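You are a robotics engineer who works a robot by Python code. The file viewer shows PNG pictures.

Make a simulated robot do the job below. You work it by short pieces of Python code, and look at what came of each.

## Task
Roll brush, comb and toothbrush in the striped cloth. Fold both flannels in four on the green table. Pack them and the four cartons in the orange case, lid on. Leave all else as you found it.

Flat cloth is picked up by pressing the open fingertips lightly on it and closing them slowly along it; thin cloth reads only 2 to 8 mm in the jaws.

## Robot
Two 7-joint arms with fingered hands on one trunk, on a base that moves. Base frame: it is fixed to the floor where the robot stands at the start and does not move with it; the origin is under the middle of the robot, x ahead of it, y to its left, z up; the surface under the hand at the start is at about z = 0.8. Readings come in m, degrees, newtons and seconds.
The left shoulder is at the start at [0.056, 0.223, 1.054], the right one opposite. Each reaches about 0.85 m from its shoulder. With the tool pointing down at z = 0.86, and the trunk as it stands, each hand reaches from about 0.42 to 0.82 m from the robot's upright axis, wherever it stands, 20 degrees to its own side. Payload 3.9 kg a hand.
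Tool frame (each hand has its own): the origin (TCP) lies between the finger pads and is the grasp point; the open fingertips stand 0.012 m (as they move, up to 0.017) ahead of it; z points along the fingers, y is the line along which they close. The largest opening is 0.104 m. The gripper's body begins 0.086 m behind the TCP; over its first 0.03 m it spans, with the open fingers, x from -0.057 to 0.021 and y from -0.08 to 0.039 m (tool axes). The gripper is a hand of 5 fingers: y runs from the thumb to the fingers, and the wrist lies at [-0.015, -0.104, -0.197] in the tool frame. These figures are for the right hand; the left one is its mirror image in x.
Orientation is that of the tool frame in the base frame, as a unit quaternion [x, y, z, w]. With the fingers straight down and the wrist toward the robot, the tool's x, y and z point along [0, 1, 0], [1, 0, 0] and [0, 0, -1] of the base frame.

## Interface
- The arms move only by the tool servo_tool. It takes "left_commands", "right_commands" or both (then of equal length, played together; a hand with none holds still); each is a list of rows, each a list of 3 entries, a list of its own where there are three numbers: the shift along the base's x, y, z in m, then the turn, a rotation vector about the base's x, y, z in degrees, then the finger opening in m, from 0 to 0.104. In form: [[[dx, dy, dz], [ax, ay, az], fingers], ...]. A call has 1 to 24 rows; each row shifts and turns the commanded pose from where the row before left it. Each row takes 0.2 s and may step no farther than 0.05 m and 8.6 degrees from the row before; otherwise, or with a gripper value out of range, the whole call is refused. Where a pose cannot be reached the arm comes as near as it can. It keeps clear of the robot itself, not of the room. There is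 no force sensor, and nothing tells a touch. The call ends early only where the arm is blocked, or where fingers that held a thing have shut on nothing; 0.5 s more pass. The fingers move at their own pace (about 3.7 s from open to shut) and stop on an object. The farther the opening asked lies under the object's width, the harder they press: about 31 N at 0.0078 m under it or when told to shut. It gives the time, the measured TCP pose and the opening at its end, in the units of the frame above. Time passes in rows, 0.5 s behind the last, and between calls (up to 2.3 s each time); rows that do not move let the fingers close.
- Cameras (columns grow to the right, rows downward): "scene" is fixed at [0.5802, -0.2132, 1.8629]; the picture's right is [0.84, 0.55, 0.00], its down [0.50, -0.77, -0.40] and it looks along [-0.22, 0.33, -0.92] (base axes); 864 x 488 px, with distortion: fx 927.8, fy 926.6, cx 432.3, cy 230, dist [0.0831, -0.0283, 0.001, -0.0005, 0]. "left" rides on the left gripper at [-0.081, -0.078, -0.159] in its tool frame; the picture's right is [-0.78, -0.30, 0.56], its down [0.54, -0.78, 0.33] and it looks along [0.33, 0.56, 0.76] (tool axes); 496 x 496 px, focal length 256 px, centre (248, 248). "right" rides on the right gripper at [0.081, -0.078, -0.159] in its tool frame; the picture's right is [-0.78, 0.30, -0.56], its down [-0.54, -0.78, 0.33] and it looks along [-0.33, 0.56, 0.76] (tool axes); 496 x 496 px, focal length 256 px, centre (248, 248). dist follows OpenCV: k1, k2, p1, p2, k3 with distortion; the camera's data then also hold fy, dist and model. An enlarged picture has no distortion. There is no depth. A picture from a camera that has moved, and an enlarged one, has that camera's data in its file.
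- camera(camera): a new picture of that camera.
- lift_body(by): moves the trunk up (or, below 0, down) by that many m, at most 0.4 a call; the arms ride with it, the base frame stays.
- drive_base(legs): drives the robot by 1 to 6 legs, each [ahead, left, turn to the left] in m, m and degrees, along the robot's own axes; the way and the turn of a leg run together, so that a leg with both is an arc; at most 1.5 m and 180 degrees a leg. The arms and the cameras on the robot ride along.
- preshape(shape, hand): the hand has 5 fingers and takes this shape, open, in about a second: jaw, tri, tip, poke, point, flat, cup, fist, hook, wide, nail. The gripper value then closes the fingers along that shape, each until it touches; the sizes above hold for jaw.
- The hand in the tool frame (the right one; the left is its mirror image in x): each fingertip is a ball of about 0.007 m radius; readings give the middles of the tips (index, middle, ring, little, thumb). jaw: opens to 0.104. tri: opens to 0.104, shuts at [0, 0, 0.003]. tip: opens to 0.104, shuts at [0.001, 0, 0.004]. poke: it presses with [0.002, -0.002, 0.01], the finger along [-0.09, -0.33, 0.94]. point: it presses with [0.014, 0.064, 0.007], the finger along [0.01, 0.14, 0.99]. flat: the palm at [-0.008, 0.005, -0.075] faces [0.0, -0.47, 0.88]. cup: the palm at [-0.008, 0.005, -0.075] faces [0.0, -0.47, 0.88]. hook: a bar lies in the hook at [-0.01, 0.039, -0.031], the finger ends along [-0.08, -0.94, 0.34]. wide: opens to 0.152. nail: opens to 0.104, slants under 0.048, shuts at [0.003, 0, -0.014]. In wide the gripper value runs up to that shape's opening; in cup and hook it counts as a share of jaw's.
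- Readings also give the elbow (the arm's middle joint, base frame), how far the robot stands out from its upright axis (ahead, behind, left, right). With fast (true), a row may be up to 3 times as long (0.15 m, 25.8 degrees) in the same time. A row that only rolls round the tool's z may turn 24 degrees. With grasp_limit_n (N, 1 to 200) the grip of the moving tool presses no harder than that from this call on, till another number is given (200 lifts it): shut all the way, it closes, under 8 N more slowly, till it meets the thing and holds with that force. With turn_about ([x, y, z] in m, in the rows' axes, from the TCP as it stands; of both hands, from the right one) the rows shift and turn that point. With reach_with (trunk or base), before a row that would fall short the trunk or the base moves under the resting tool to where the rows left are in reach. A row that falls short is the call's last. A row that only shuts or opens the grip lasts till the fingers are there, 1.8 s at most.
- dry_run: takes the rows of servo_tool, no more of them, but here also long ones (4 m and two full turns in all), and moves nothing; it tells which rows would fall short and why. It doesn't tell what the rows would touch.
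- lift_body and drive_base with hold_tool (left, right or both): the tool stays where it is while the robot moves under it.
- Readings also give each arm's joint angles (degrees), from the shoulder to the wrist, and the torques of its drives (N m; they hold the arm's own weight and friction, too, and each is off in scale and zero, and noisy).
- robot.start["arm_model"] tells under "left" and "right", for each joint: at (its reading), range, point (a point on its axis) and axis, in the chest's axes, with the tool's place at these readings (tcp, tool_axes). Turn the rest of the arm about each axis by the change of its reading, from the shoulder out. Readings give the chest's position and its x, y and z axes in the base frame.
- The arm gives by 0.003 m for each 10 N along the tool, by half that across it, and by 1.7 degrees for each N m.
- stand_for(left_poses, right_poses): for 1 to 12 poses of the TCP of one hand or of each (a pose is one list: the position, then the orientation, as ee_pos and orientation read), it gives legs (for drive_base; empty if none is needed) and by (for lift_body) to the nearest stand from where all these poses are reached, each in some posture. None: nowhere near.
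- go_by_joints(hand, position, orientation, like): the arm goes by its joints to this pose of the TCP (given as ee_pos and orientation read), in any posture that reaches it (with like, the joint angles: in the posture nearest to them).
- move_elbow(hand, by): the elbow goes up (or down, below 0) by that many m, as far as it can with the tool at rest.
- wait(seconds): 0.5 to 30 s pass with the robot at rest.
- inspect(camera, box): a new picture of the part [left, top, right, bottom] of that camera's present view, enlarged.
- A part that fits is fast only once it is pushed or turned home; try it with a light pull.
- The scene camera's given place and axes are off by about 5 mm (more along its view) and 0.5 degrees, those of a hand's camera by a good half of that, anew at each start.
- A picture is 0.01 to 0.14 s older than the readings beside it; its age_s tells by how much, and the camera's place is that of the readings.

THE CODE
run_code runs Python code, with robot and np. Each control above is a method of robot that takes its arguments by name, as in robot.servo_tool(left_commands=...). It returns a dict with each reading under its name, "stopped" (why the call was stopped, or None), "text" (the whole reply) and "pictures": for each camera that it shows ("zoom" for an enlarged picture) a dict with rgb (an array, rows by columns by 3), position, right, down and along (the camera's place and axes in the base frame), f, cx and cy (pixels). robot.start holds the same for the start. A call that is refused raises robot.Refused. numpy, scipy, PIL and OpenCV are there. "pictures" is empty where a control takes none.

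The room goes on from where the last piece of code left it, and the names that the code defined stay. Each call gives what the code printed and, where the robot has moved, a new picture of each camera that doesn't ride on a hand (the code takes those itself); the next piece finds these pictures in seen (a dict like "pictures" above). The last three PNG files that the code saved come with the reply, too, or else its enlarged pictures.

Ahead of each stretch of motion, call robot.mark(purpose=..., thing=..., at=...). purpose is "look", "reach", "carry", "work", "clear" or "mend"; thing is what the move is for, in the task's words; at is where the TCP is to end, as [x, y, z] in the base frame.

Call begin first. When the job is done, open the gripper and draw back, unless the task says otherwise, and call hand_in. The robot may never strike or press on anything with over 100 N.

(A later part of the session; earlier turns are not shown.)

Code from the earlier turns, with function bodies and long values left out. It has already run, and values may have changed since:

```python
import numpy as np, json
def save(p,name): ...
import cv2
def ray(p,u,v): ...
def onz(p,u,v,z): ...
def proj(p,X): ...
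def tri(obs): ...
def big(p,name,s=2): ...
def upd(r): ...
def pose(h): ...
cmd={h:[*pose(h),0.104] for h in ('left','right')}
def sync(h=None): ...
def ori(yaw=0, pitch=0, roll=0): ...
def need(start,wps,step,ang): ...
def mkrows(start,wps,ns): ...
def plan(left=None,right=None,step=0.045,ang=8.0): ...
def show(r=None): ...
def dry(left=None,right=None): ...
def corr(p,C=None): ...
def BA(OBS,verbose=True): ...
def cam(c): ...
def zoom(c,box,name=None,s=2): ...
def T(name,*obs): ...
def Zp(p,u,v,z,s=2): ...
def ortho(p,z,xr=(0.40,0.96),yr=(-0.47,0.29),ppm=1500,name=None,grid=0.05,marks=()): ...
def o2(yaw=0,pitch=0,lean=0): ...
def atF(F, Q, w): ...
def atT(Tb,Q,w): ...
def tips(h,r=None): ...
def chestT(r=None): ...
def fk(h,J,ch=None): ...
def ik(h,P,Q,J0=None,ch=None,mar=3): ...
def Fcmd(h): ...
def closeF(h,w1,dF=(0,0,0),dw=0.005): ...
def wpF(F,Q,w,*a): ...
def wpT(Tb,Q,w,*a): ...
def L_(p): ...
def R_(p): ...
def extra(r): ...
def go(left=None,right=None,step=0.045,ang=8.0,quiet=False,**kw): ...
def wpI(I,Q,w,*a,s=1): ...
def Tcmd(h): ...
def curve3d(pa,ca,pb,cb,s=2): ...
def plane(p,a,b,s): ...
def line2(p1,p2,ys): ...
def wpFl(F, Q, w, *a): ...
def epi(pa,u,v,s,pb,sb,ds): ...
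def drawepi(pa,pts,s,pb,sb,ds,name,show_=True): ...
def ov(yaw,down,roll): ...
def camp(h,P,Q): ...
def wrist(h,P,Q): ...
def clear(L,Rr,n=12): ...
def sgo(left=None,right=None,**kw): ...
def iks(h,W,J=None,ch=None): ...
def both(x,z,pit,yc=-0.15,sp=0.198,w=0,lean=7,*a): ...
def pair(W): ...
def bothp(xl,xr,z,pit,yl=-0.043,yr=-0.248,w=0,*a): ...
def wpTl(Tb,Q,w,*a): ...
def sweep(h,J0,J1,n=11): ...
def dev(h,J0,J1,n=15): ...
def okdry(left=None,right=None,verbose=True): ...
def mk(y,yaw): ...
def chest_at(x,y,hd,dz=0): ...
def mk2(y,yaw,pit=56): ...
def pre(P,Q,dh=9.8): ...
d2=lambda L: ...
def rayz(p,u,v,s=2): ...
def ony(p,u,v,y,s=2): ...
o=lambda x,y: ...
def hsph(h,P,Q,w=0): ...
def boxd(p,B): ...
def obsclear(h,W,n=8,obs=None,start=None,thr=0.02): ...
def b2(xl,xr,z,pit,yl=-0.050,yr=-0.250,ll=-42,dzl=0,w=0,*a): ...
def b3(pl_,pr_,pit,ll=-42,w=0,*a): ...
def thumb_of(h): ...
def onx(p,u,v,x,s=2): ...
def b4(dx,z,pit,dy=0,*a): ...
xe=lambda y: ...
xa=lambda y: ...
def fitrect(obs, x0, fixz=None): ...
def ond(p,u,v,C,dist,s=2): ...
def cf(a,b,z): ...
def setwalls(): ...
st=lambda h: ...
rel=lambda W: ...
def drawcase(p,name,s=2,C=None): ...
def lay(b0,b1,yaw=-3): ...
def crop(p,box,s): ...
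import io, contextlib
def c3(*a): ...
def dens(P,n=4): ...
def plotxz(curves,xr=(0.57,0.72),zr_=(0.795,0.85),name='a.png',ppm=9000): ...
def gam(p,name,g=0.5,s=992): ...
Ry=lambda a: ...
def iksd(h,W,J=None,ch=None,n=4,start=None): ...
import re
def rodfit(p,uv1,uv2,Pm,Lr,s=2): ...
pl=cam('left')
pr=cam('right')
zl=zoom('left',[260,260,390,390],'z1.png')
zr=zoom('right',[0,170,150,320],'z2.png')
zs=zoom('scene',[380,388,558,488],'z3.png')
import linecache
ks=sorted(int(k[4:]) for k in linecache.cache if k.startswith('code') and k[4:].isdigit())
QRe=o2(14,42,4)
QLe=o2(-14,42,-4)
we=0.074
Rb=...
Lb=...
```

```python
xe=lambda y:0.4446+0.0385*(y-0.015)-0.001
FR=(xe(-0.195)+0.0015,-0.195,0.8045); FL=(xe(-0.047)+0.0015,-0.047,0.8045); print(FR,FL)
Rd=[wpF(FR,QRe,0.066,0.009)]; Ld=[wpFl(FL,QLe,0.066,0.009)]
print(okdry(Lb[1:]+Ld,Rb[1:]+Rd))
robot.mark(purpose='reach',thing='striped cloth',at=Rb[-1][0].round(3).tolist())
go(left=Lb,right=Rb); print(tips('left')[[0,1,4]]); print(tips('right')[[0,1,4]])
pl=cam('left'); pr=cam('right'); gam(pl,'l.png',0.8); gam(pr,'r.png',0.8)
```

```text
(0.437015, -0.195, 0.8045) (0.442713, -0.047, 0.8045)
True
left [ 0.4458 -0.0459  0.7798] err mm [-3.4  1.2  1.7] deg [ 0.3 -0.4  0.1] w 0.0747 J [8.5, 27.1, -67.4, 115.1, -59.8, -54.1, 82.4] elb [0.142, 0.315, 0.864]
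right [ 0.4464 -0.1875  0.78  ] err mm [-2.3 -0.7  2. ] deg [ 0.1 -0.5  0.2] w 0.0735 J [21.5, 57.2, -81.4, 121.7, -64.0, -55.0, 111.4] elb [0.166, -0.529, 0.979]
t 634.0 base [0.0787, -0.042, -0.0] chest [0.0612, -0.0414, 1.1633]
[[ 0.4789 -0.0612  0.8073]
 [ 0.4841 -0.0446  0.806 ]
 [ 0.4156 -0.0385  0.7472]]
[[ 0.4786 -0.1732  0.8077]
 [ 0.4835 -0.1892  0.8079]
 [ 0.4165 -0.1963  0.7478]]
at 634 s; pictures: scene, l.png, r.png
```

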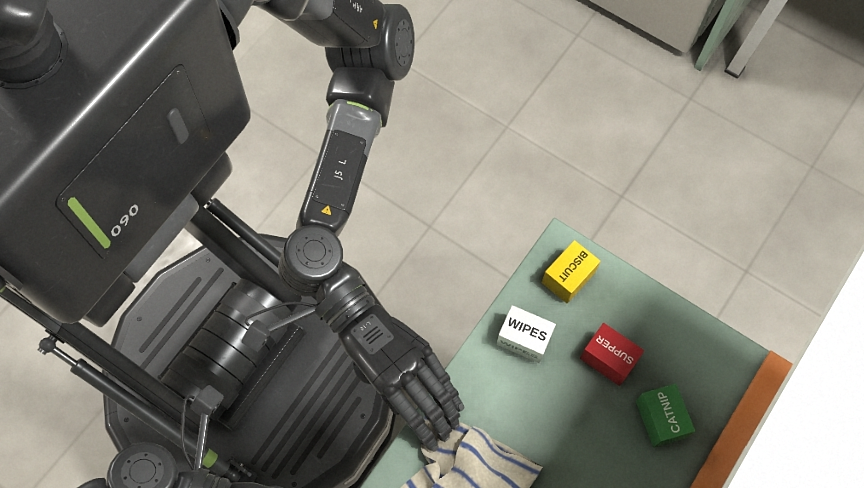

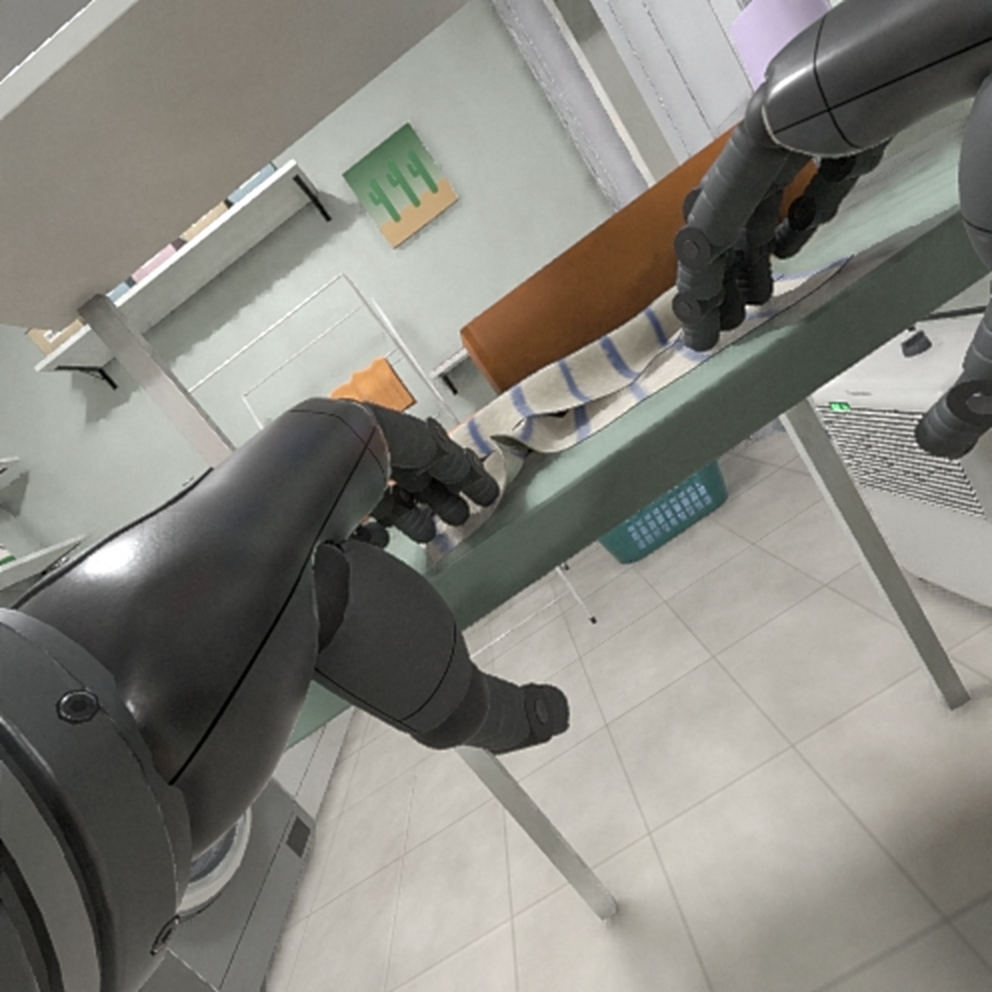

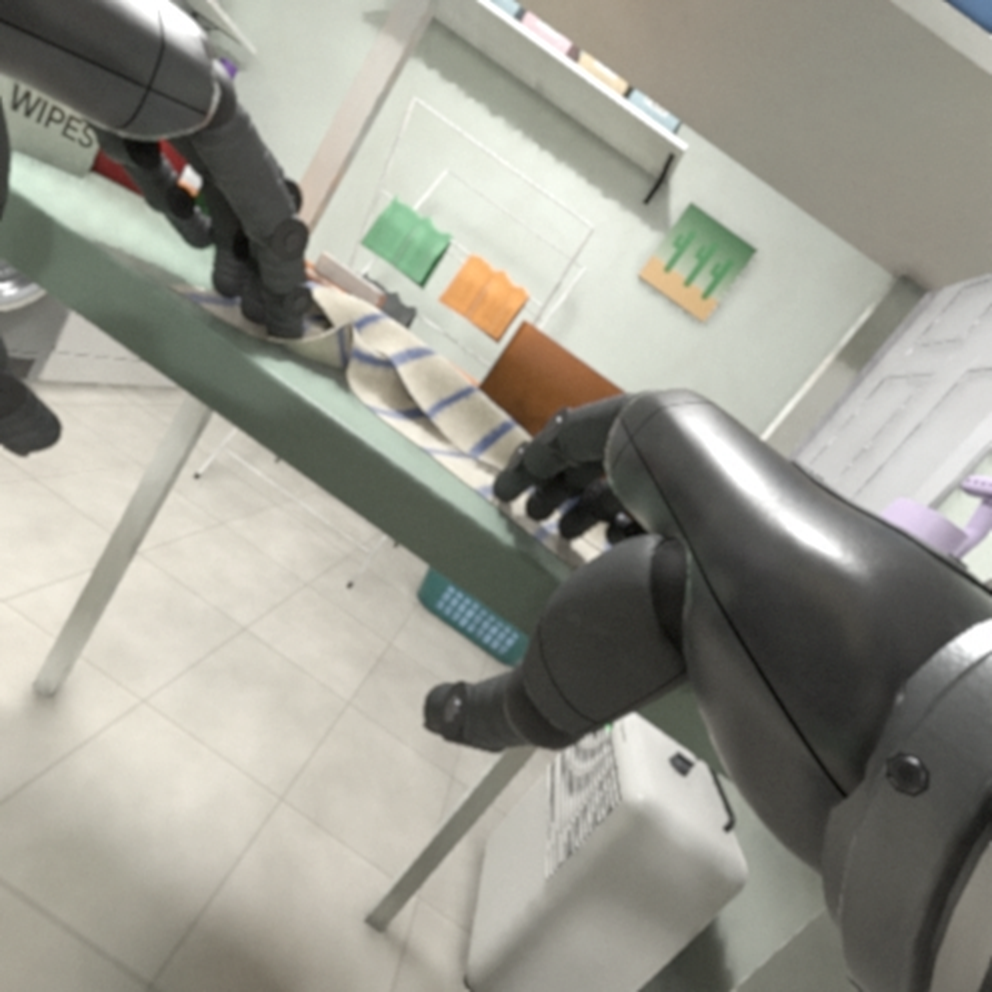

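```python
FR=(xe(-0.195)+0.003,-0.195,0.8045); FL=(xe(-0.047)+0.004,-0.047,0.804)
Rd=[wpF(FR,QRe,0.064,0.007)]; Ld=[wpFl(FL,QLe,0.064,0.007)]
robot.mark(purpose='work',thing='striped cloth',at=Rd[-1][0].round(3).tolist())
go(left=Ld,right=Rd); print(tips('left')[[0,1,4]]); print(tips('right')[[0,1,4]])
pl=cam('left'); pr=cam('right')
zl=zoom('left',[170,90,470,390],'z1.png'); gam(zl,'z1.png',0.8)
zr=zoom('right',[40,80,340,380],'z2.png'); gam(zr,'z2.png',0.8)
zs=zoom('scene',[350,388,528,488],'z3.png')
```

```text
left [ 0.4123 -0.0397  0.7837] err mm [-1.7  1.3  2.7] deg [ 0.4 -0.5  0.1] w 0.0648 J [4.9, 29.3, -69.6, 119.0, -64.1, -56.5, 83.2] elb [0.122, 0.326, 0.868]
right [ 0.4066 -0.2028  0.7839] err mm [-1.3  0.1  2.5] deg [ 0.1 -0.7  0.3] w 0.0644 J [17.7, 61.8, -84.3, 125.6, -70.3, -58.7, 114.5] elb [0.147, -0.543, 0.996]
t 636.0 base [0.0787, -0.042, 0.1] chest [0.0614, -0.0413, 1.1634]
[[ 0.4416 -0.0532  0.8076]
 [ 0.4461 -0.0375  0.8073]
 [ 0.3858 -0.0334  0.7547]]
[[ 0.4351 -0.189   0.8069]
 [ 0.4399 -0.2048  0.807 ]
 [ 0.3802 -0.2088  0.7545]]
at 636 s; pictures: scene, z1.png, z2.png, z3.png
```

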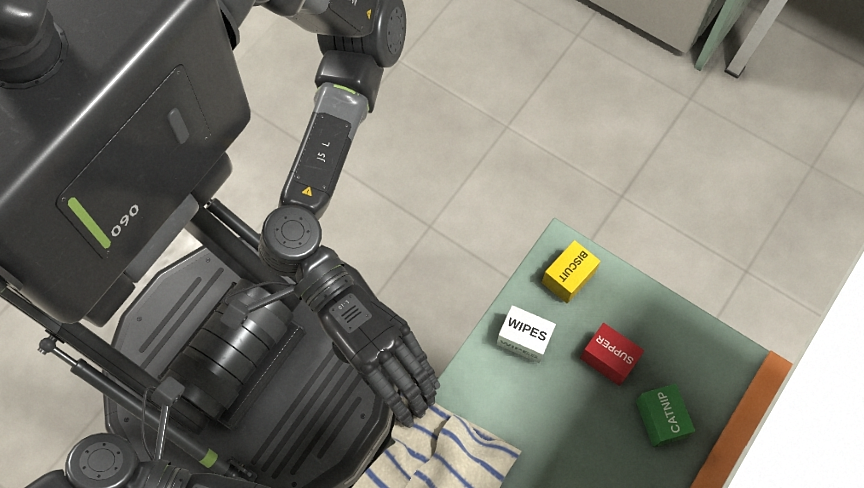

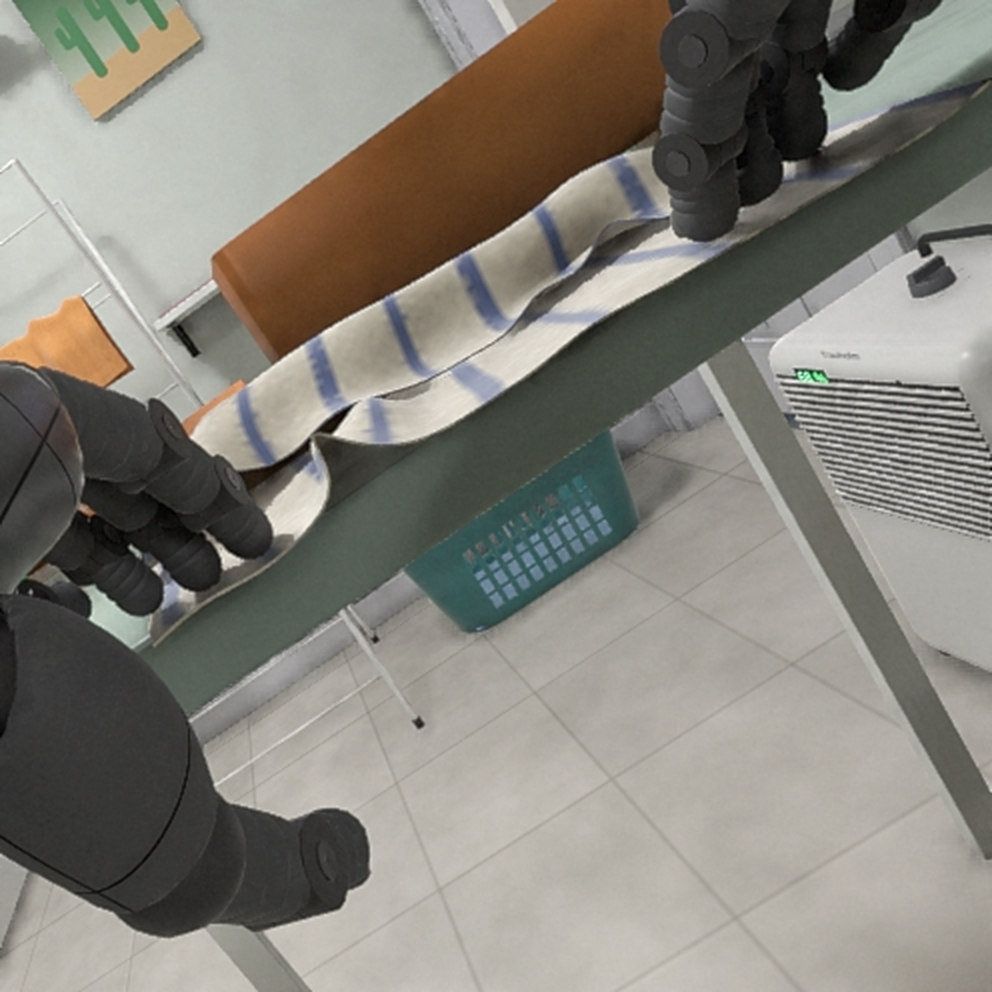

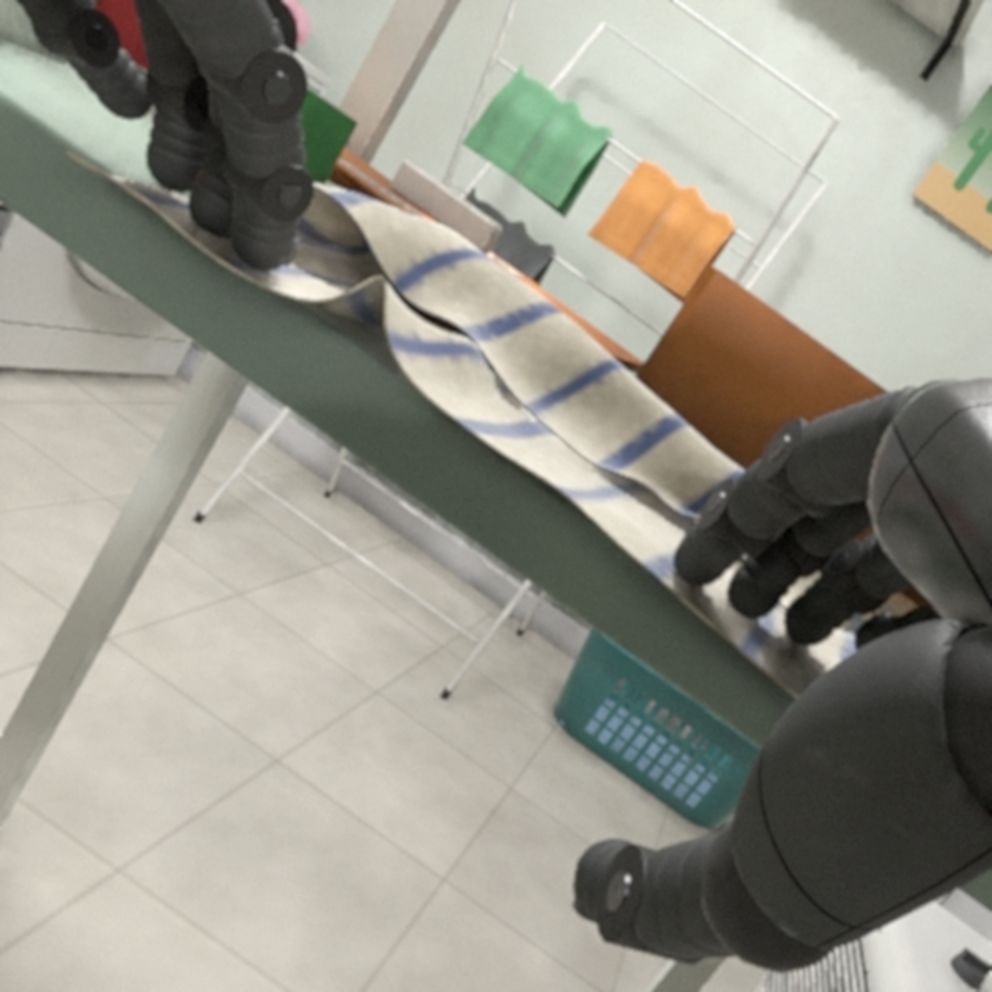

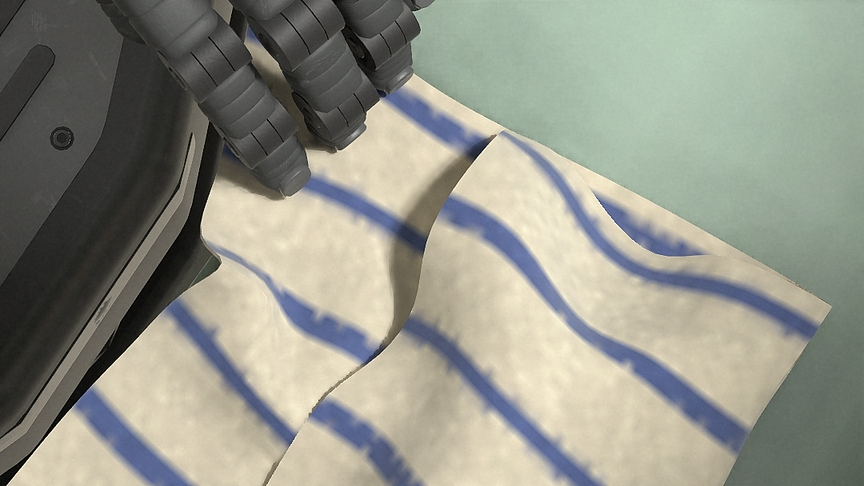

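```python
FR2=(FR[0]-0.001,FR[1],0.8045); FL2=(FL[0]-0.0015,FL[1],0.8042)
ws=(0.052,0.042,0.032,0.023,0.015,0.008,0.003)
Rc=[(*wpF(FR2,QRe,w),0.006) for w in ws]; Rc.append((Rc[-1][0]+QRe.apply([0,0.001,0]),QRe,0.0,0.01,2))
Lcc=[(*wpFl(FL2,QLe,w),0.006) for w in ws]; Lcc.append((Lcc[-1][0]+QLe.apply([0,0.001,0]),QLe,0.0,0.01,2))
robot.mark(purpose='reach',thing='striped cloth',at=Rc[-1][0].round(3).tolist())
sgo(left=Lcc,right=Rc,grasp_limit_n=15); print(tips('left')[[0,1,4]]); print(tips('right')[[0,1,4]])
pl=cam('left'); pr=cam('right')
zl=zoom('left',[170,90,470,390],'z1.png'); gam(zl,'z1.png',0.7)
zr=zoom('right',[40,80,340,380],'z2.png'); gam(zr,'z2.png',0.7)
```

```text
left [ 0.4325 -0.0459  0.8071] err mm [-2.7  0.7  4.8] deg [ 0.5 -0.7  0. ] w 0.0 J [7.8, 27.8, -67.9, 121.1, -58.0, -57.1, 77.5] elb [0.138, 0.318, 0.865]
right [ 0.4276 -0.198   0.8062] err mm [-2.  -0.7  3.8] deg [-0.1 -0.8  0.2] w 0.0021 J [20.7, 61.9, -81.9, 128.3, -63.7, -56.9, 109.8] elb [0.156, -0.544, 1.0]
t 639.8 base [0.0787, -0.042, -0.0] chest [0.0609, -0.0415, 1.1634]
[[ 0.4351 -0.0536  0.806 ]
 [ 0.4438 -0.0381  0.8079]
 [ 0.4293 -0.0442  0.7979]]
[[ 0.4319 -0.1891  0.8073]
 [ 0.4375 -0.207   0.8083]
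 [ 0.4263 -0.198   0.8027]]
at 640 s; pictures: scene, z1.png, z2.png
```

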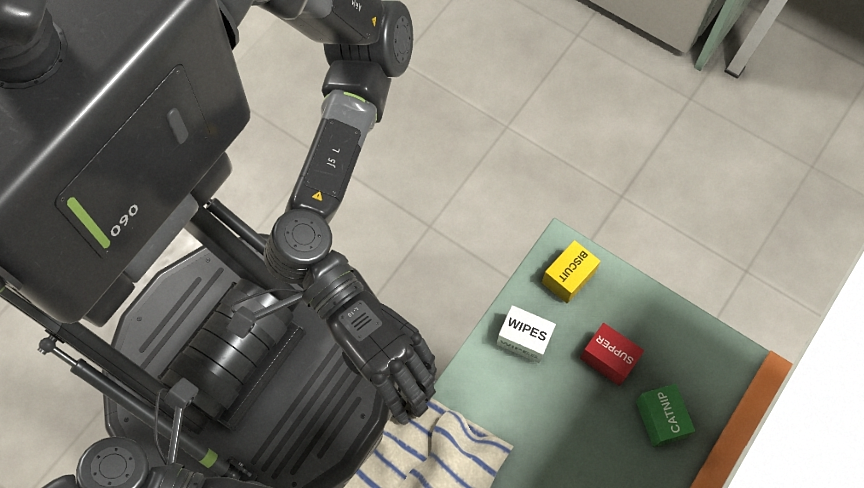

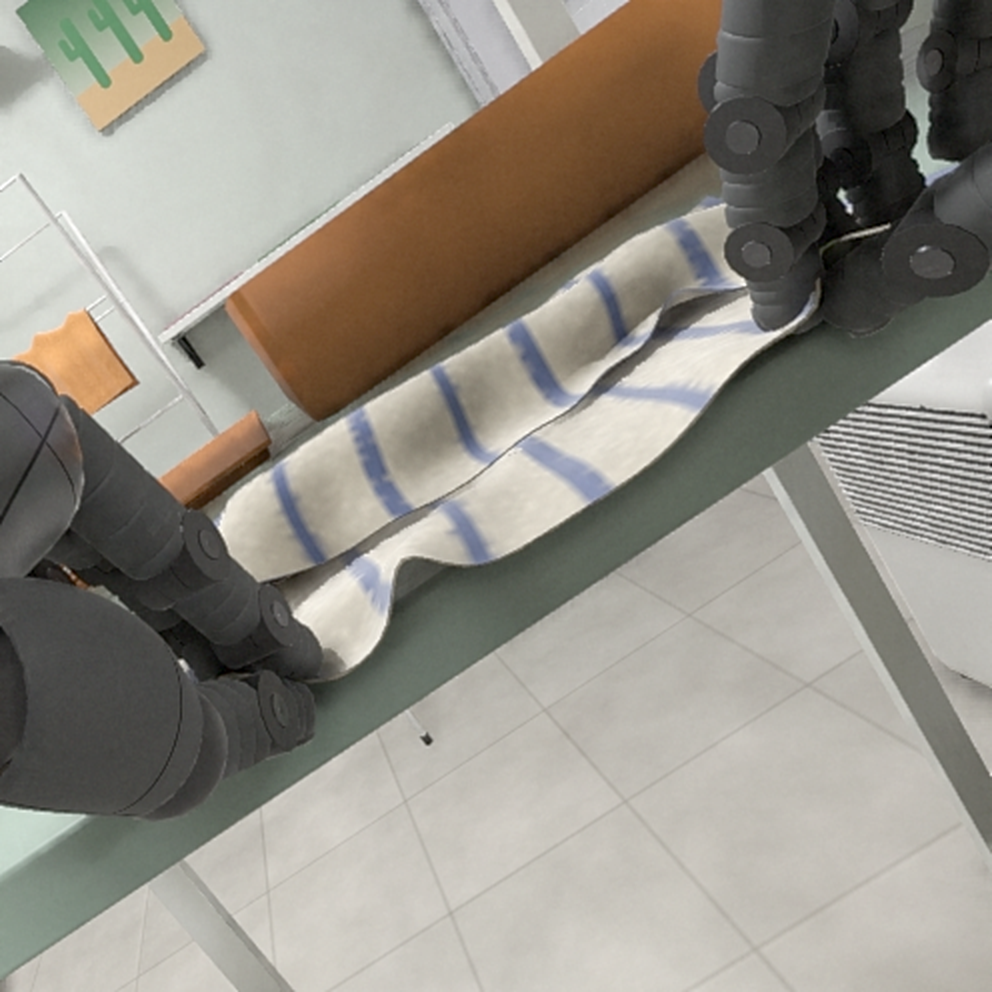

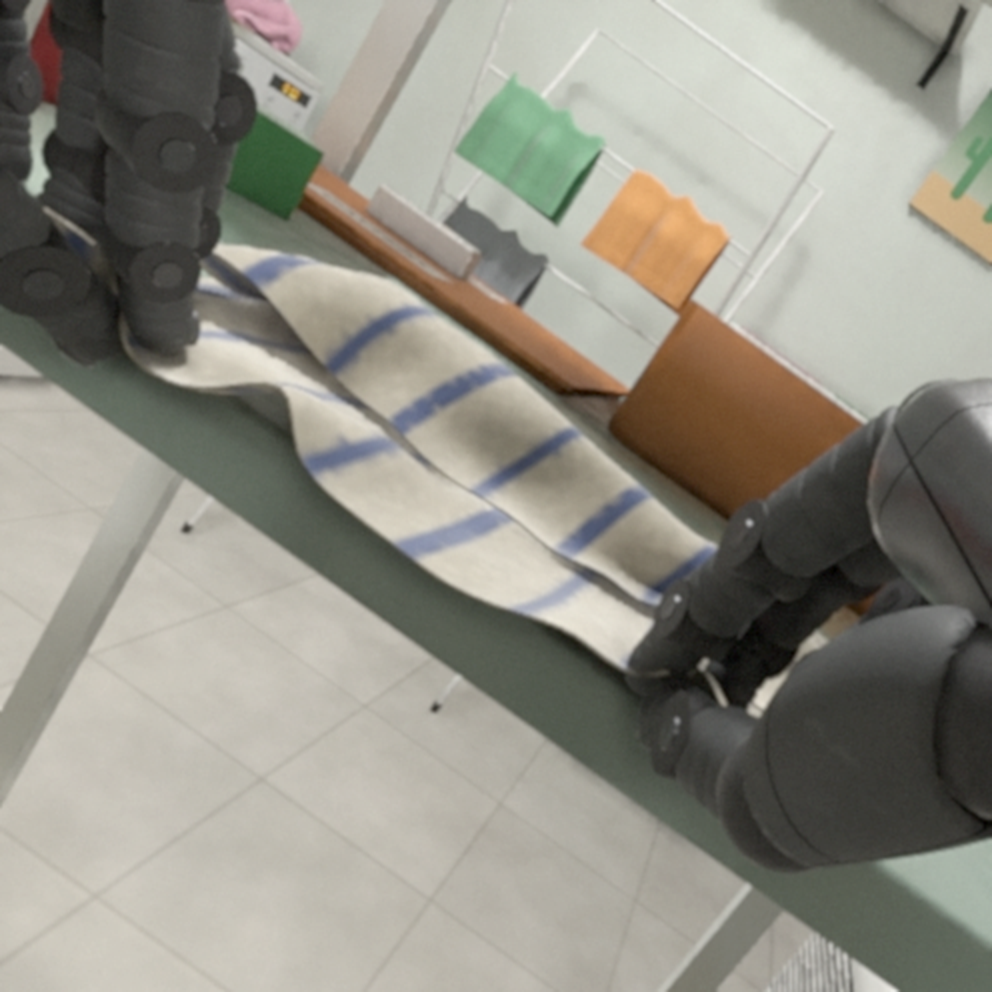

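```python
ps=cam('scene'); print(Zp(ps,513,446,0.803,1), Zp(ps,492,488,0.812,1))
L=[(np.array([0.433,-0.046,0.818]),o2(-14,40,-4),0),(np.array([0.443,-0.045,0.843]),o2(-13,32,-4),0),(np.array([0.465,-0.044,0.863]),o2(-12,22,-4),0),(np.array([0.493,-0.044,0.872]),o2(-11,12,-4),0)]
Rr=[(np.array([0.428,-0.198,0.818]),o2(14,40,4),0),(np.array([0.438,-0.199,0.843]),o2(12,32,4),0),(np.array([0.461,-0.200,0.863]),o2(10,22,4),0),(np.array([0.490,-0.200,0.872]),o2(8,12,4),0)]
clear(L,Rr)
robot.mark(purpose='work',thing='striped cloth',at=[0.49,-0.2,0.872])
sgo(left=L,right=Rr,step=0.012,grasp_limit_n=15)
pl=cam('left'); pr=cam('right'); gam(pl,'l.png',0.7); gam(pr,'r.png',0.7)
zs=zoom('scene',[380,388,558,488],'z3.png')
```

```text
[ 0.5567 -0.0111  0.803 ] [ 0.5611 -0.0639  0.812 ]
least gap (np.float64(0.007), 'cam', 'cam', 4.0) largest TCP distance 0.156
left [ 0.4914 -0.0434  0.8721] err mm [-1.6  0.6  0.1] deg [ 0.3 -0.2 -0.2] w 0.0 J [29.8, 15.1, -52.3, 125.1, -1.1, -91.4, 47.6] elb [0.261, 0.252, 0.882]
right [ 0.4889 -0.2007  0.8723] err mm [-1.1 -0.7  0.3] deg [ 0.3 -0.5 -0. ] w 0.0015 J [51.8, 58.5, -73.0, 135.6, 17.0, -69.3, 74.4] elb [0.246, -0.5339, 1.043]
t 642.7 base [0.0787, -0.042, 0.1] chest [0.0631, -0.0416, 1.1632]
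at 643 s; pictures: scene, l.png, r.png, z3.png
```

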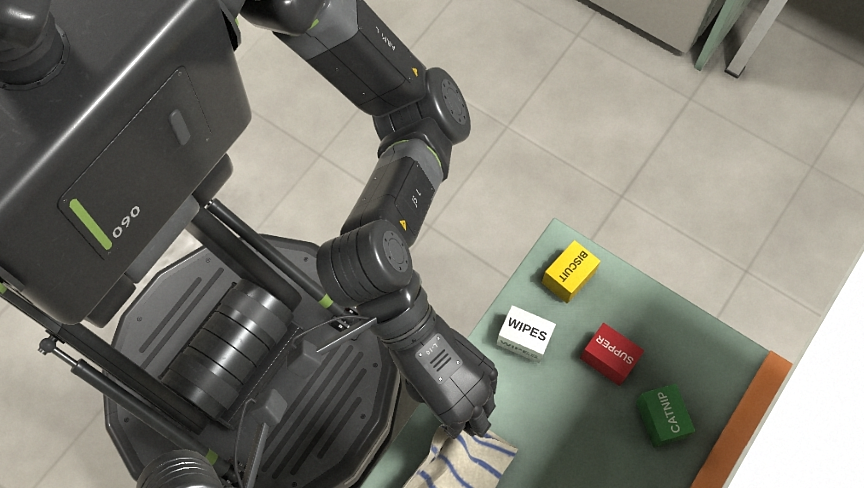

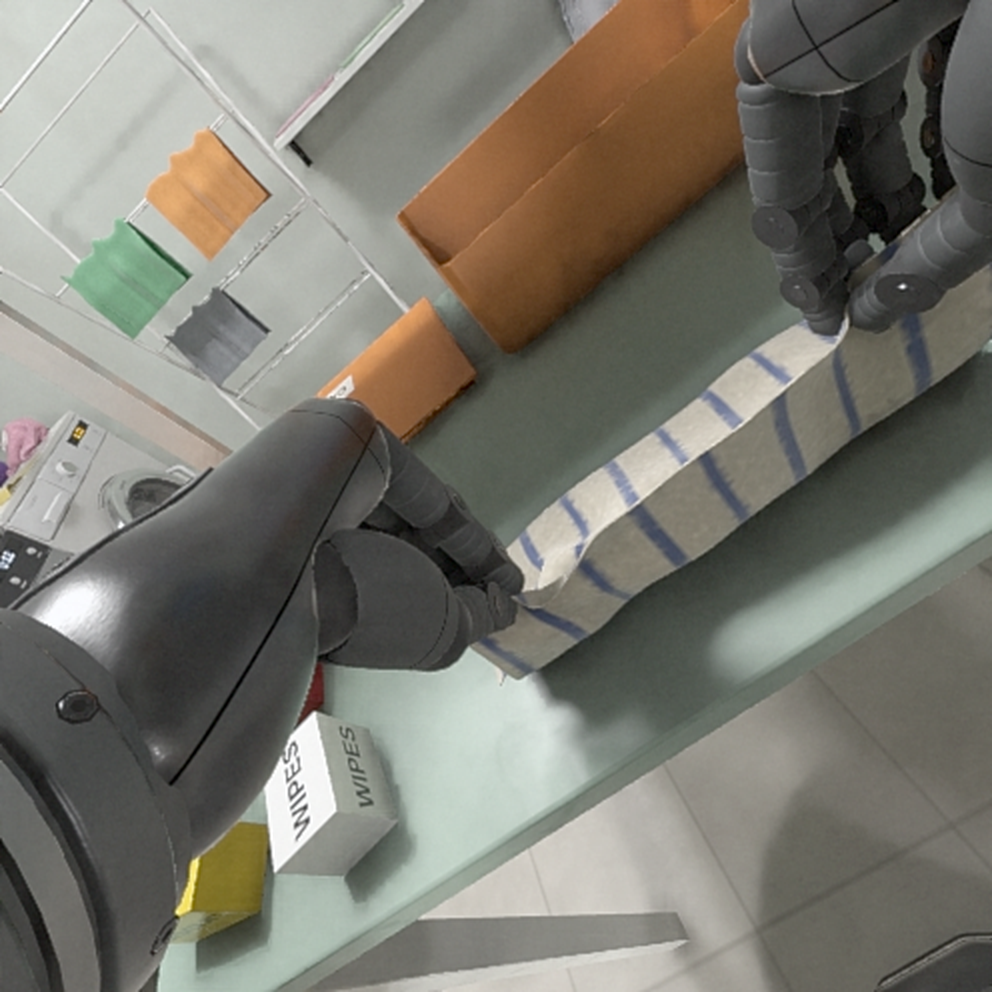

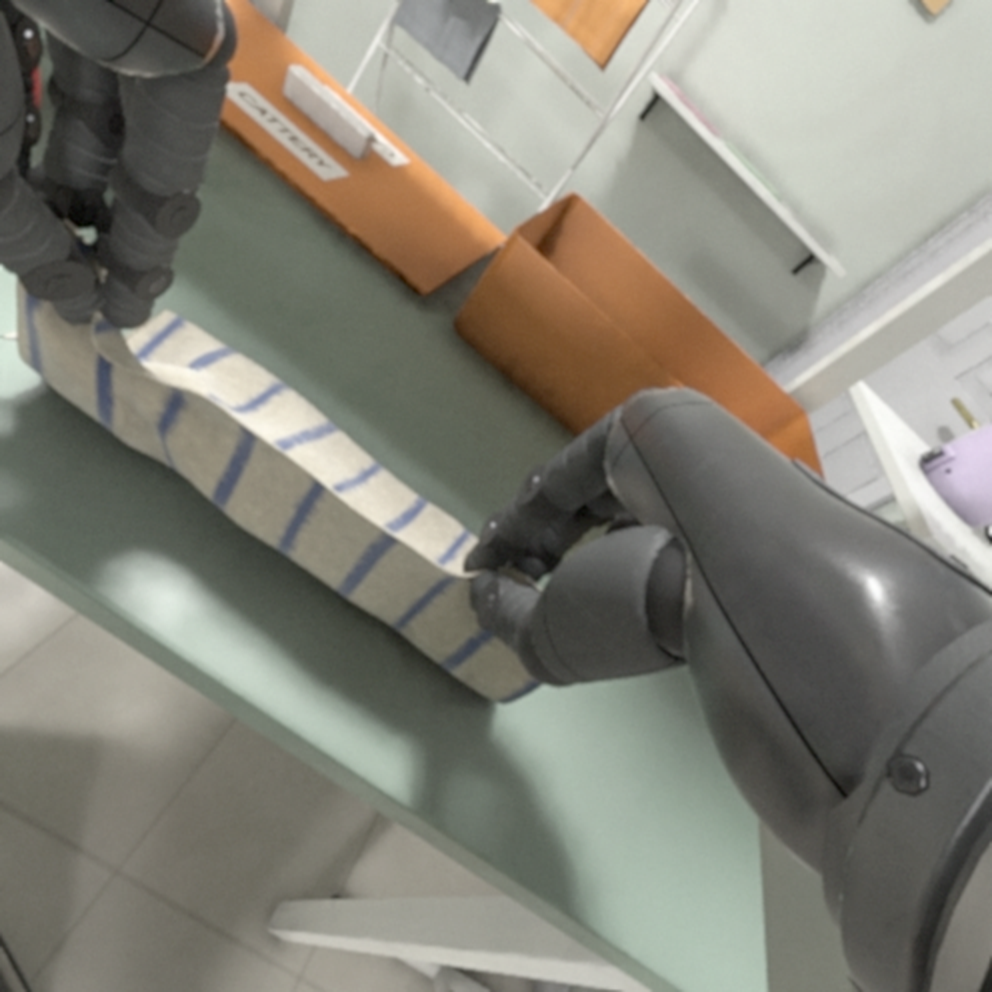

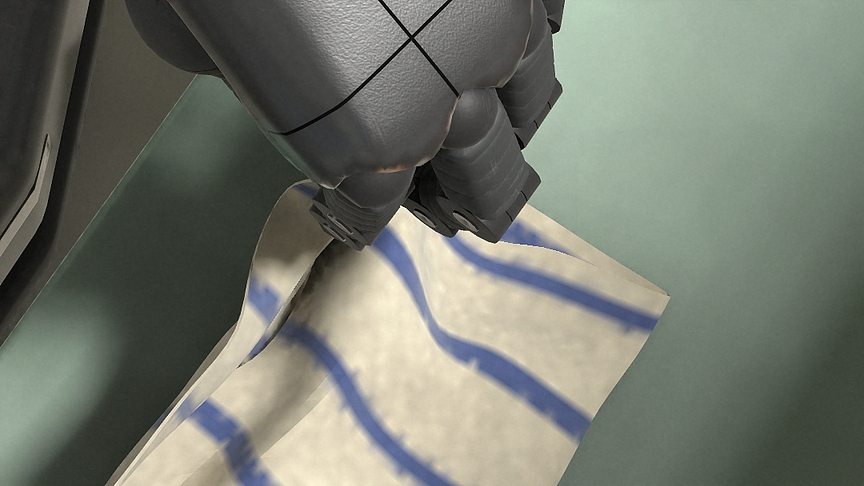

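```python
def gap(L,Rr):
    b=io.StringIO()
    with contextlib.redirect_stdout(b): clear(L,Rr)
    s=b.getvalue(); print(s.strip()); return float(re.search(r'float64\((-?[0-9.]+)\)',s).group(1))
for u,v in ((525,678),(582,638),(680,565),(745,518),(803,477),(858,432),(925,390)): print('near',Zp(pl,u,v,0.806).round(4))
for u,v in ((222,503),(287,552),(345,595),(400,628),(447,667),(503,702)): print('near r',Zp(pr,u,v,0.806).round(4))
for u,v in ((669,296),(588,420),(556,486)): print('far',Zp(zs,u,v,0.808,1).round(4))
for u,v in ((168,312),(280,388),(375,468),(470,535)): print('far r',Zp(pr,u,v,0.812).round(4))
```

```text
near [ 0.4971 -0.0116  0.806 ]
near [ 0.4956 -0.0457  0.806 ]
near [ 0.4948 -0.1018  0.806 ]
near [ 0.4938 -0.1365  0.806 ]
near [ 0.4926 -0.1657  0.806 ]
near [ 0.4937 -0.1944  0.806 ]
near [ 0.4904 -0.2232  0.806 ]
near r [ 0.4947 -0.0983  0.806 ]
near r [ 0.4928 -0.1324  0.806 ]
near r [ 0.4913 -0.1638  0.806 ]
near r [ 0.4931 -0.193   0.806 ]
near r [ 0.4901 -0.2215  0.806 ]
near r [ 0.4913 -0.2546  0.806 ]
far [ 0.5631 -0.0117  0.808 ]
far [ 0.5621 -0.0456  0.808 ]
far [ 0.5637 -0.0621  0.808 ]
far r [ 0.5602 -0.0152  0.812 ]
far r [ 0.5641 -0.0762  0.812 ]
far r [ 0.5586 -0.1386  0.812 ]
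far r [ 0.5606 -0.2013  0.812 ]
at 643 s; pictures: none, as the robot has not moved
```

```python
L=[(np.array([0.517,-0.044,0.868]),o2(-13,4,-8),0),(np.array([0.538,-0.044,0.855]),o2(-14,-4,-9),0),(np.array([0.556,-0.044,0.844]),o2(-14,-10,-10),0)]
Rr=[(np.array([0.514,-0.200,0.868]),o2(11,4,8),0),(np.array([0.536,-0.200,0.853]),o2(12,-4,9),0),(np.array([0.555,-0.200,0.840]),o2(12,-10,10),0)]
gap(L,Rr)
cL,cR=cmd['left'],cmd['right']; cmd['left'],cmd['right']=list(L[0]),list(Rr[0]); g=gap(L[1:],Rr[1:]); cmd['left'],cmd['right']=cL,cR
assert g>0.014
robot.mark(purpose='work',thing='striped cloth',at=[0.555,-0.2,0.84])
sgo(left=L,right=Rr,step=0.008,grasp_limit_n=15)
pl=cam('left'); pr=cam('right'); gam(pl,'l.png',0.7); gam(pr,'r.png',0.7)
zs=zoom('scene',[400,388,578,488],'z3.png')
```

```text
least gap (np.float64(0.009), 'cam', 'cam', 0.09) largest TCP distance 0.156
least gap (np.float64(0.028), 'cam', 'cam', 2.0) largest TCP distance 0.156
left [ 0.5545 -0.0436  0.8435] err mm [-1.5  0.4 -0.5] deg [ 0.  -0.3 -0.3] w 0.0 J [42.8, 11.7, -44.2, 99.3, 28.8, -91.1, 40.3] elb [0.323, 0.234, 0.923]
right [ 0.5541 -0.2006  0.8405] err mm [-0.9 -0.6  0.5] deg [ 0.4 -0.3  0.2] w 0.0015 J [64.2, 49.1, -73.8, 106.8, 57.3, -63.6, 50.0] elb [0.305, -0.5, 1.057]
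t 645.6 base [0.0787, -0.042, 0.1] chest [0.0643, -0.0416, 1.163]
at 646 s; pictures: scene, l.png, r.png, z3.png
```

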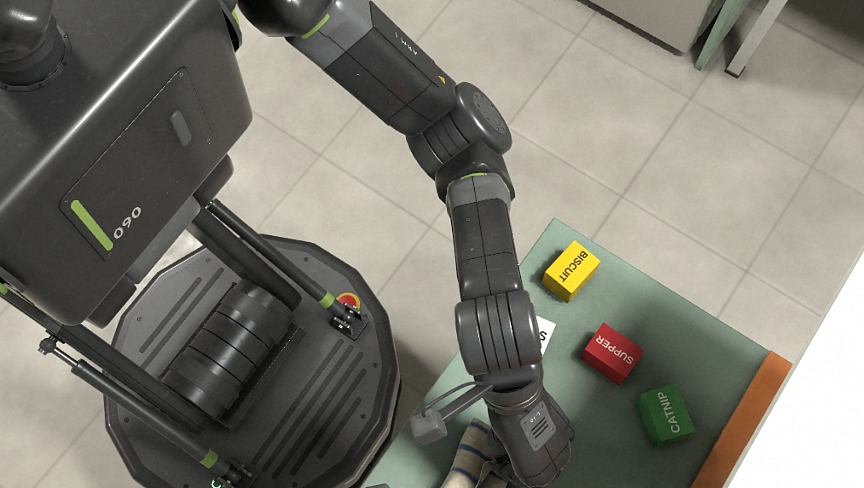

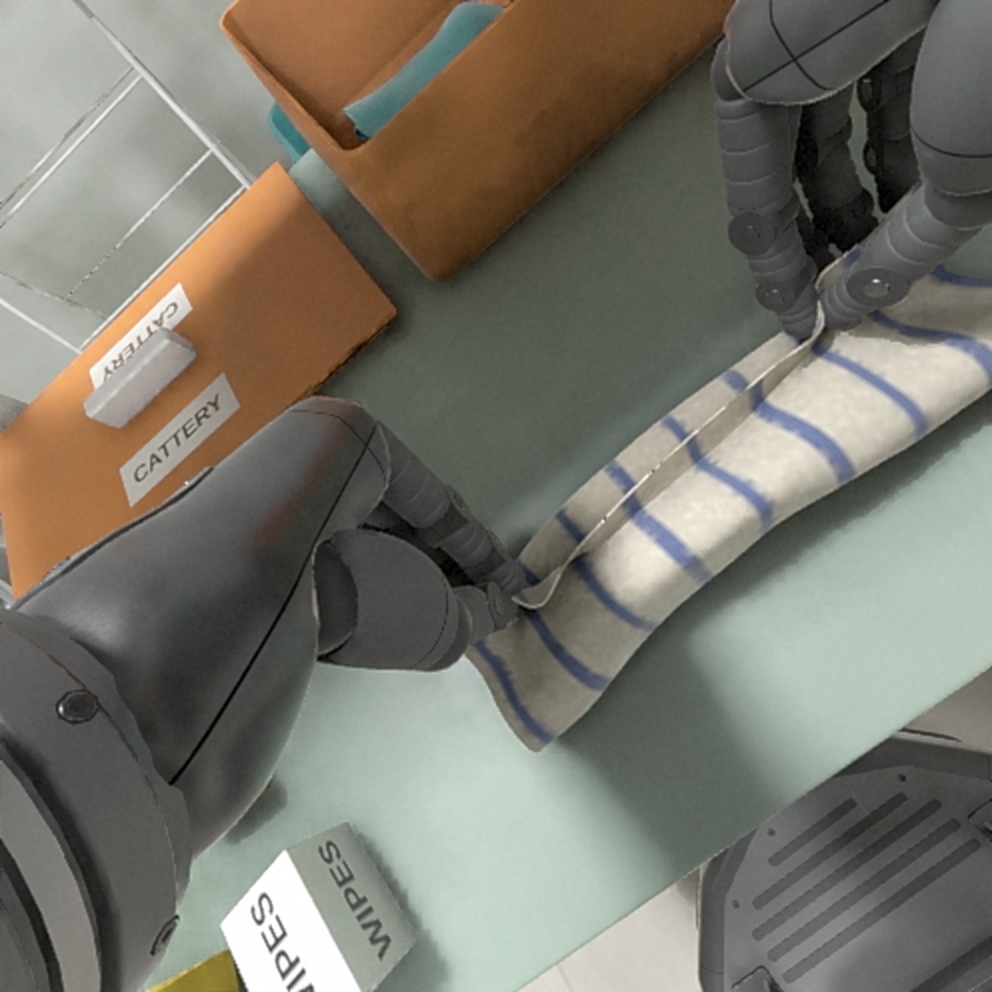

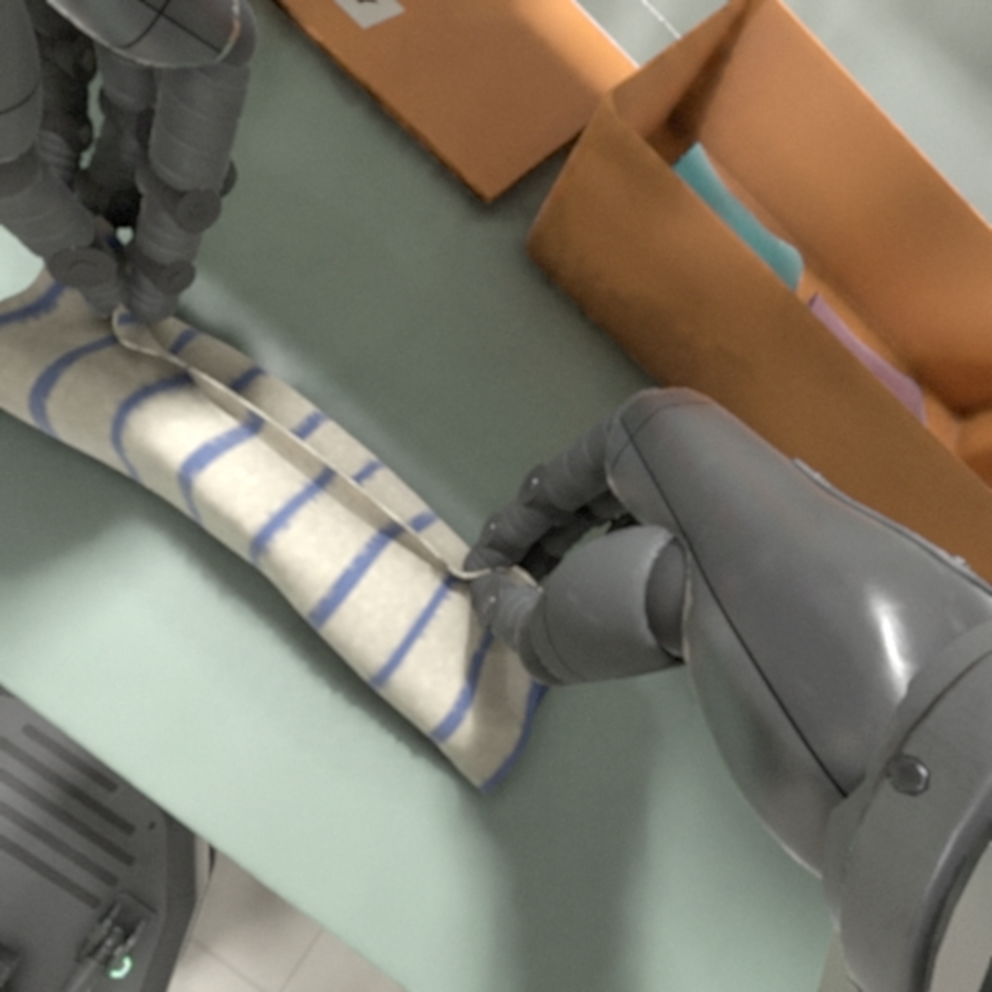

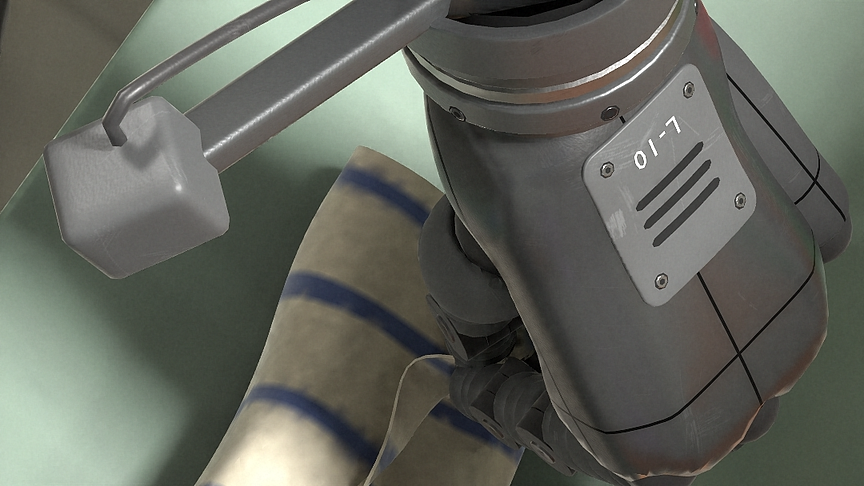

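```python
for nm,a,b in (('n2',(600,688),(48,433)),('n3',(650,628),(137,478)),('n4',(707,580),(200,520)),('n5',(768,527),(255,558)),('n6',(848,477),(315,627)),('n7',(922,437),(377,688))):
    print(nm,Zp(pl,*a,0.812).round(4),Zp(pr,*b,0.808).round(4))
for nm,a,b in (('f3',(560,513),(260,370)),('f4',(610,464),(319,415)),('f5',(667,418),(380,463)),('f6',(728,371),(432,515))):
    print(nm,Zp(pl,*a,0.812).round(4),Zp(pr,*b,0.815).round(4))
T('edge4',(pl,633,492,2),(pr,254,412,2)); T('edge5',(pl,688,437,2),(pr,325,460,2)); T('edge6',(pl,752,386,2),(pr,392,512,2))
ortho(pl,0.812,(0.46,0.62),(-0.28,0.02),3200,'ol.png',0.02); ortho(pr,0.812,(0.46,0.62),(-0.28,0.02),3200,'or.png',0.02)
```

```text
n2 [ 0.5088 -0.0449  0.812 ] [ 0.5068 -0.0442  0.808 ]
n3 [ 0.514  -0.0753  0.812 ] [ 0.5128 -0.0761  0.808 ]
n4 [ 0.5142 -0.1042  0.812 ] [ 0.5144 -0.1026  0.808 ]
n5 [ 0.5148 -0.1348  0.812 ] [ 0.5155 -0.1269  0.808 ]
n6 [ 0.5104 -0.168   0.812 ] [ 0.5089 -0.1611  0.808 ]
n7 [ 0.5048 -0.1955  0.812 ] [ 0.5048 -0.1944  0.808 ]
f3 [ 0.5748 -0.0785  0.812 ] [ 0.5733 -0.0774  0.815 ]
f4 [ 0.5766 -0.1093  0.812 ] [ 0.5742 -0.1066  0.815 ]
f5 [ 0.5752 -0.1405  0.812 ] [ 0.5747 -0.1382  0.815 ]
f6 [ 0.573  -0.1722  0.812 ] [ 0.5713 -0.169   0.815 ]
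edge4 [ 0.5465 -0.1028  0.8555] [[0.5, 0.5], [0.5, -0.6]]
edge5 [ 0.5489 -0.129   0.8546] [[0.4, 0.4], [0.3, -0.4]]
edge6 [ 0.5493 -0.1565  0.8521] [[-0.4, -0.5], [-0.5, 0.5]]
at 646 s; pictures: ol.png, or.png
```

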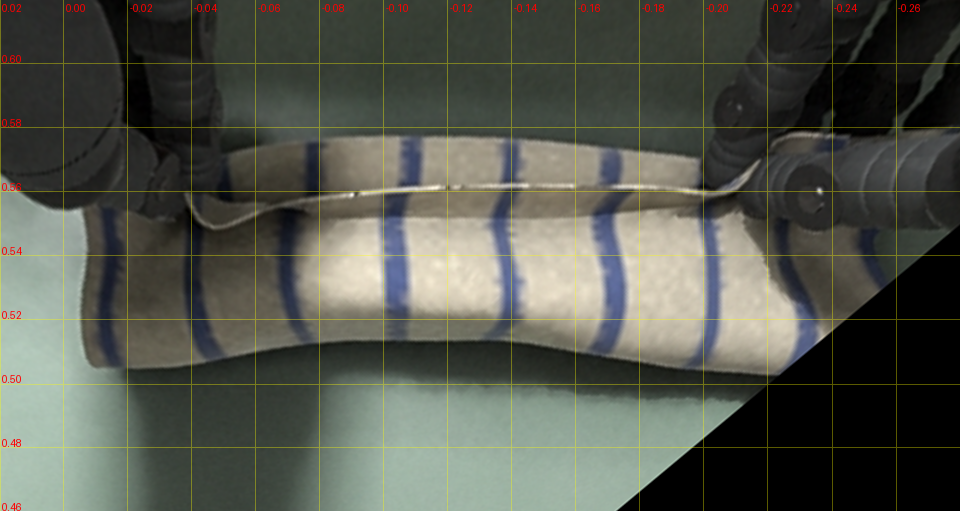

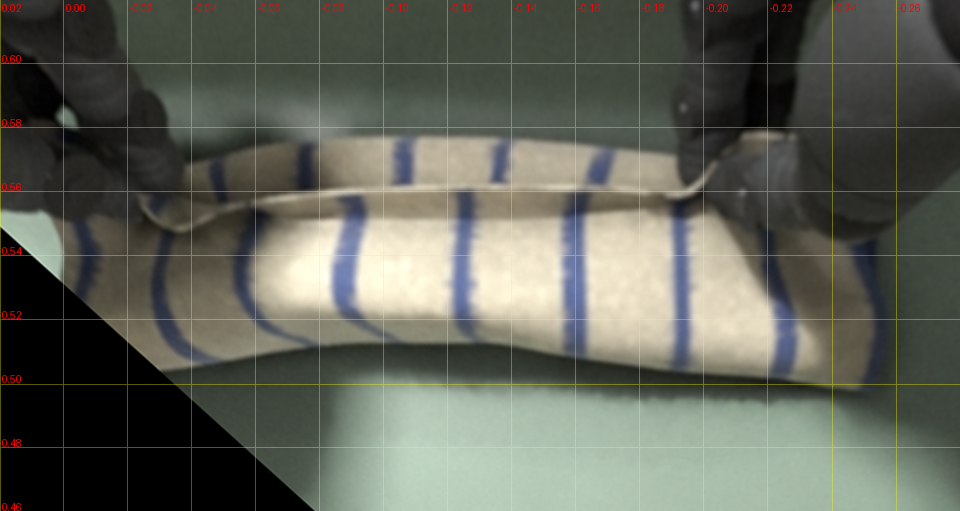

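```python
def stripes(p,z,x0,x1,ys,step=0.003):
    # follow blue stripes in an ortho view; returns pixel tracks
    q=corr(p); out=[]
    yy=np.arange(0.02,-0.30,-0.0005)
    for y0 in ys:
        tr=[];y=y0
        for x in np.arange(x0,x1,step if x1>x0 else -step):
            X=np.stack([np.full_like(yy,x),yy,np.full_like(yy,z)],1)
            uv=proj(q,X).astype(np.float32)-0.5
            c=cv2.remap(p['rgb'].astype(np.float32),uv[None,:,0],uv[None,:,1],cv2.INTER_LINEAR)[0]
            b=(c[:,2]-c[:,0])/(c.sum(1)+1); m=(abs(yy-y)<0.007)
            wgt=np.clip(b-0.02,0,None)*m
            if wgt.sum()<0.02: continue
            y=float((wgt*yy).sum()/wgt.sum()); tr.append(proj(q,np.array([[x,y,z]]))[0]*2)
        out.append(np.array(tr))
    return out
def prof(pa,pb,z,xm,xr,ya,yb):
    A=[np.vstack([a[::-1],b[1:]]) for a,b in zip(stripes(pa,z,xm,xr[0],ya),stripes(pa,z,xm,xr[1],ya))]
    B=[np.vstack([a[::-1],b[1:]]) for a,b in zip(stripes(pb,z,xm,xr[0],yb),stripes(pb,z,xm,xr[1],yb))]
    for a,b in zip(A,B):
        X=np.array(c3(pa,[tuple(t) for t in a[::2]],pb,dens([tuple(t) for t in b])))
        print('y %.3f:'%X[:,1].mean(),' '.join('(%.3f,%.3f)'%(x[0],x[2]) for x in X))
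prof(pl,pr,0.812,0.535,(0.50,0.552),[-0.071,-0.104,-0.139,-0.171,-0.203],[-0.056,-0.089,-0.125,-0.16,-0.193])
prof(pl,pr,0.812,0.568,(0.563,0.578),[-0.078,-0.109,-0.14,-0.171],[-0.076,-0.106,-0.137,-0.168])
```

```text
y -0.073: (0.513,0.837) (0.517,0.837) (0.522,0.843) (0.527,0.844) (0.532,0.843) (0.538,0.840) (0.544,0.837)
y -0.101: (0.514,0.842) (0.517,0.842) (0.521,0.848) (0.526,0.848) (0.531,0.847) (0.537,0.844) (0.543,0.839)
y -0.130: (0.514,0.831) (0.516,0.843) (0.521,0.847) (0.526,0.847) (0.532,0.844) (0.537,0.841) (0.544,0.837)
y -0.160: (0.509,0.832) (0.514,0.839) (0.519,0.841) (0.524,0.842) (0.530,0.841) (0.535,0.839) (0.541,0.836)
y -0.190: (0.505,0.822) (0.510,0.831) (0.515,0.834) (0.520,0.836) (0.525,0.836) (0.531,0.836) (0.536,0.836) (0.542,0.834)
y -0.078: (0.563,0.818) (0.569,0.818)
y -0.108: (0.563,0.818) (0.569,0.819) (0.575,0.817)
y -0.137: (0.562,0.821) (0.568,0.821) (0.573,0.820)
y -0.168: (0.562,0.822) (0.569,0.818)
at 646 s; pictures: none, as the robot has not moved
```

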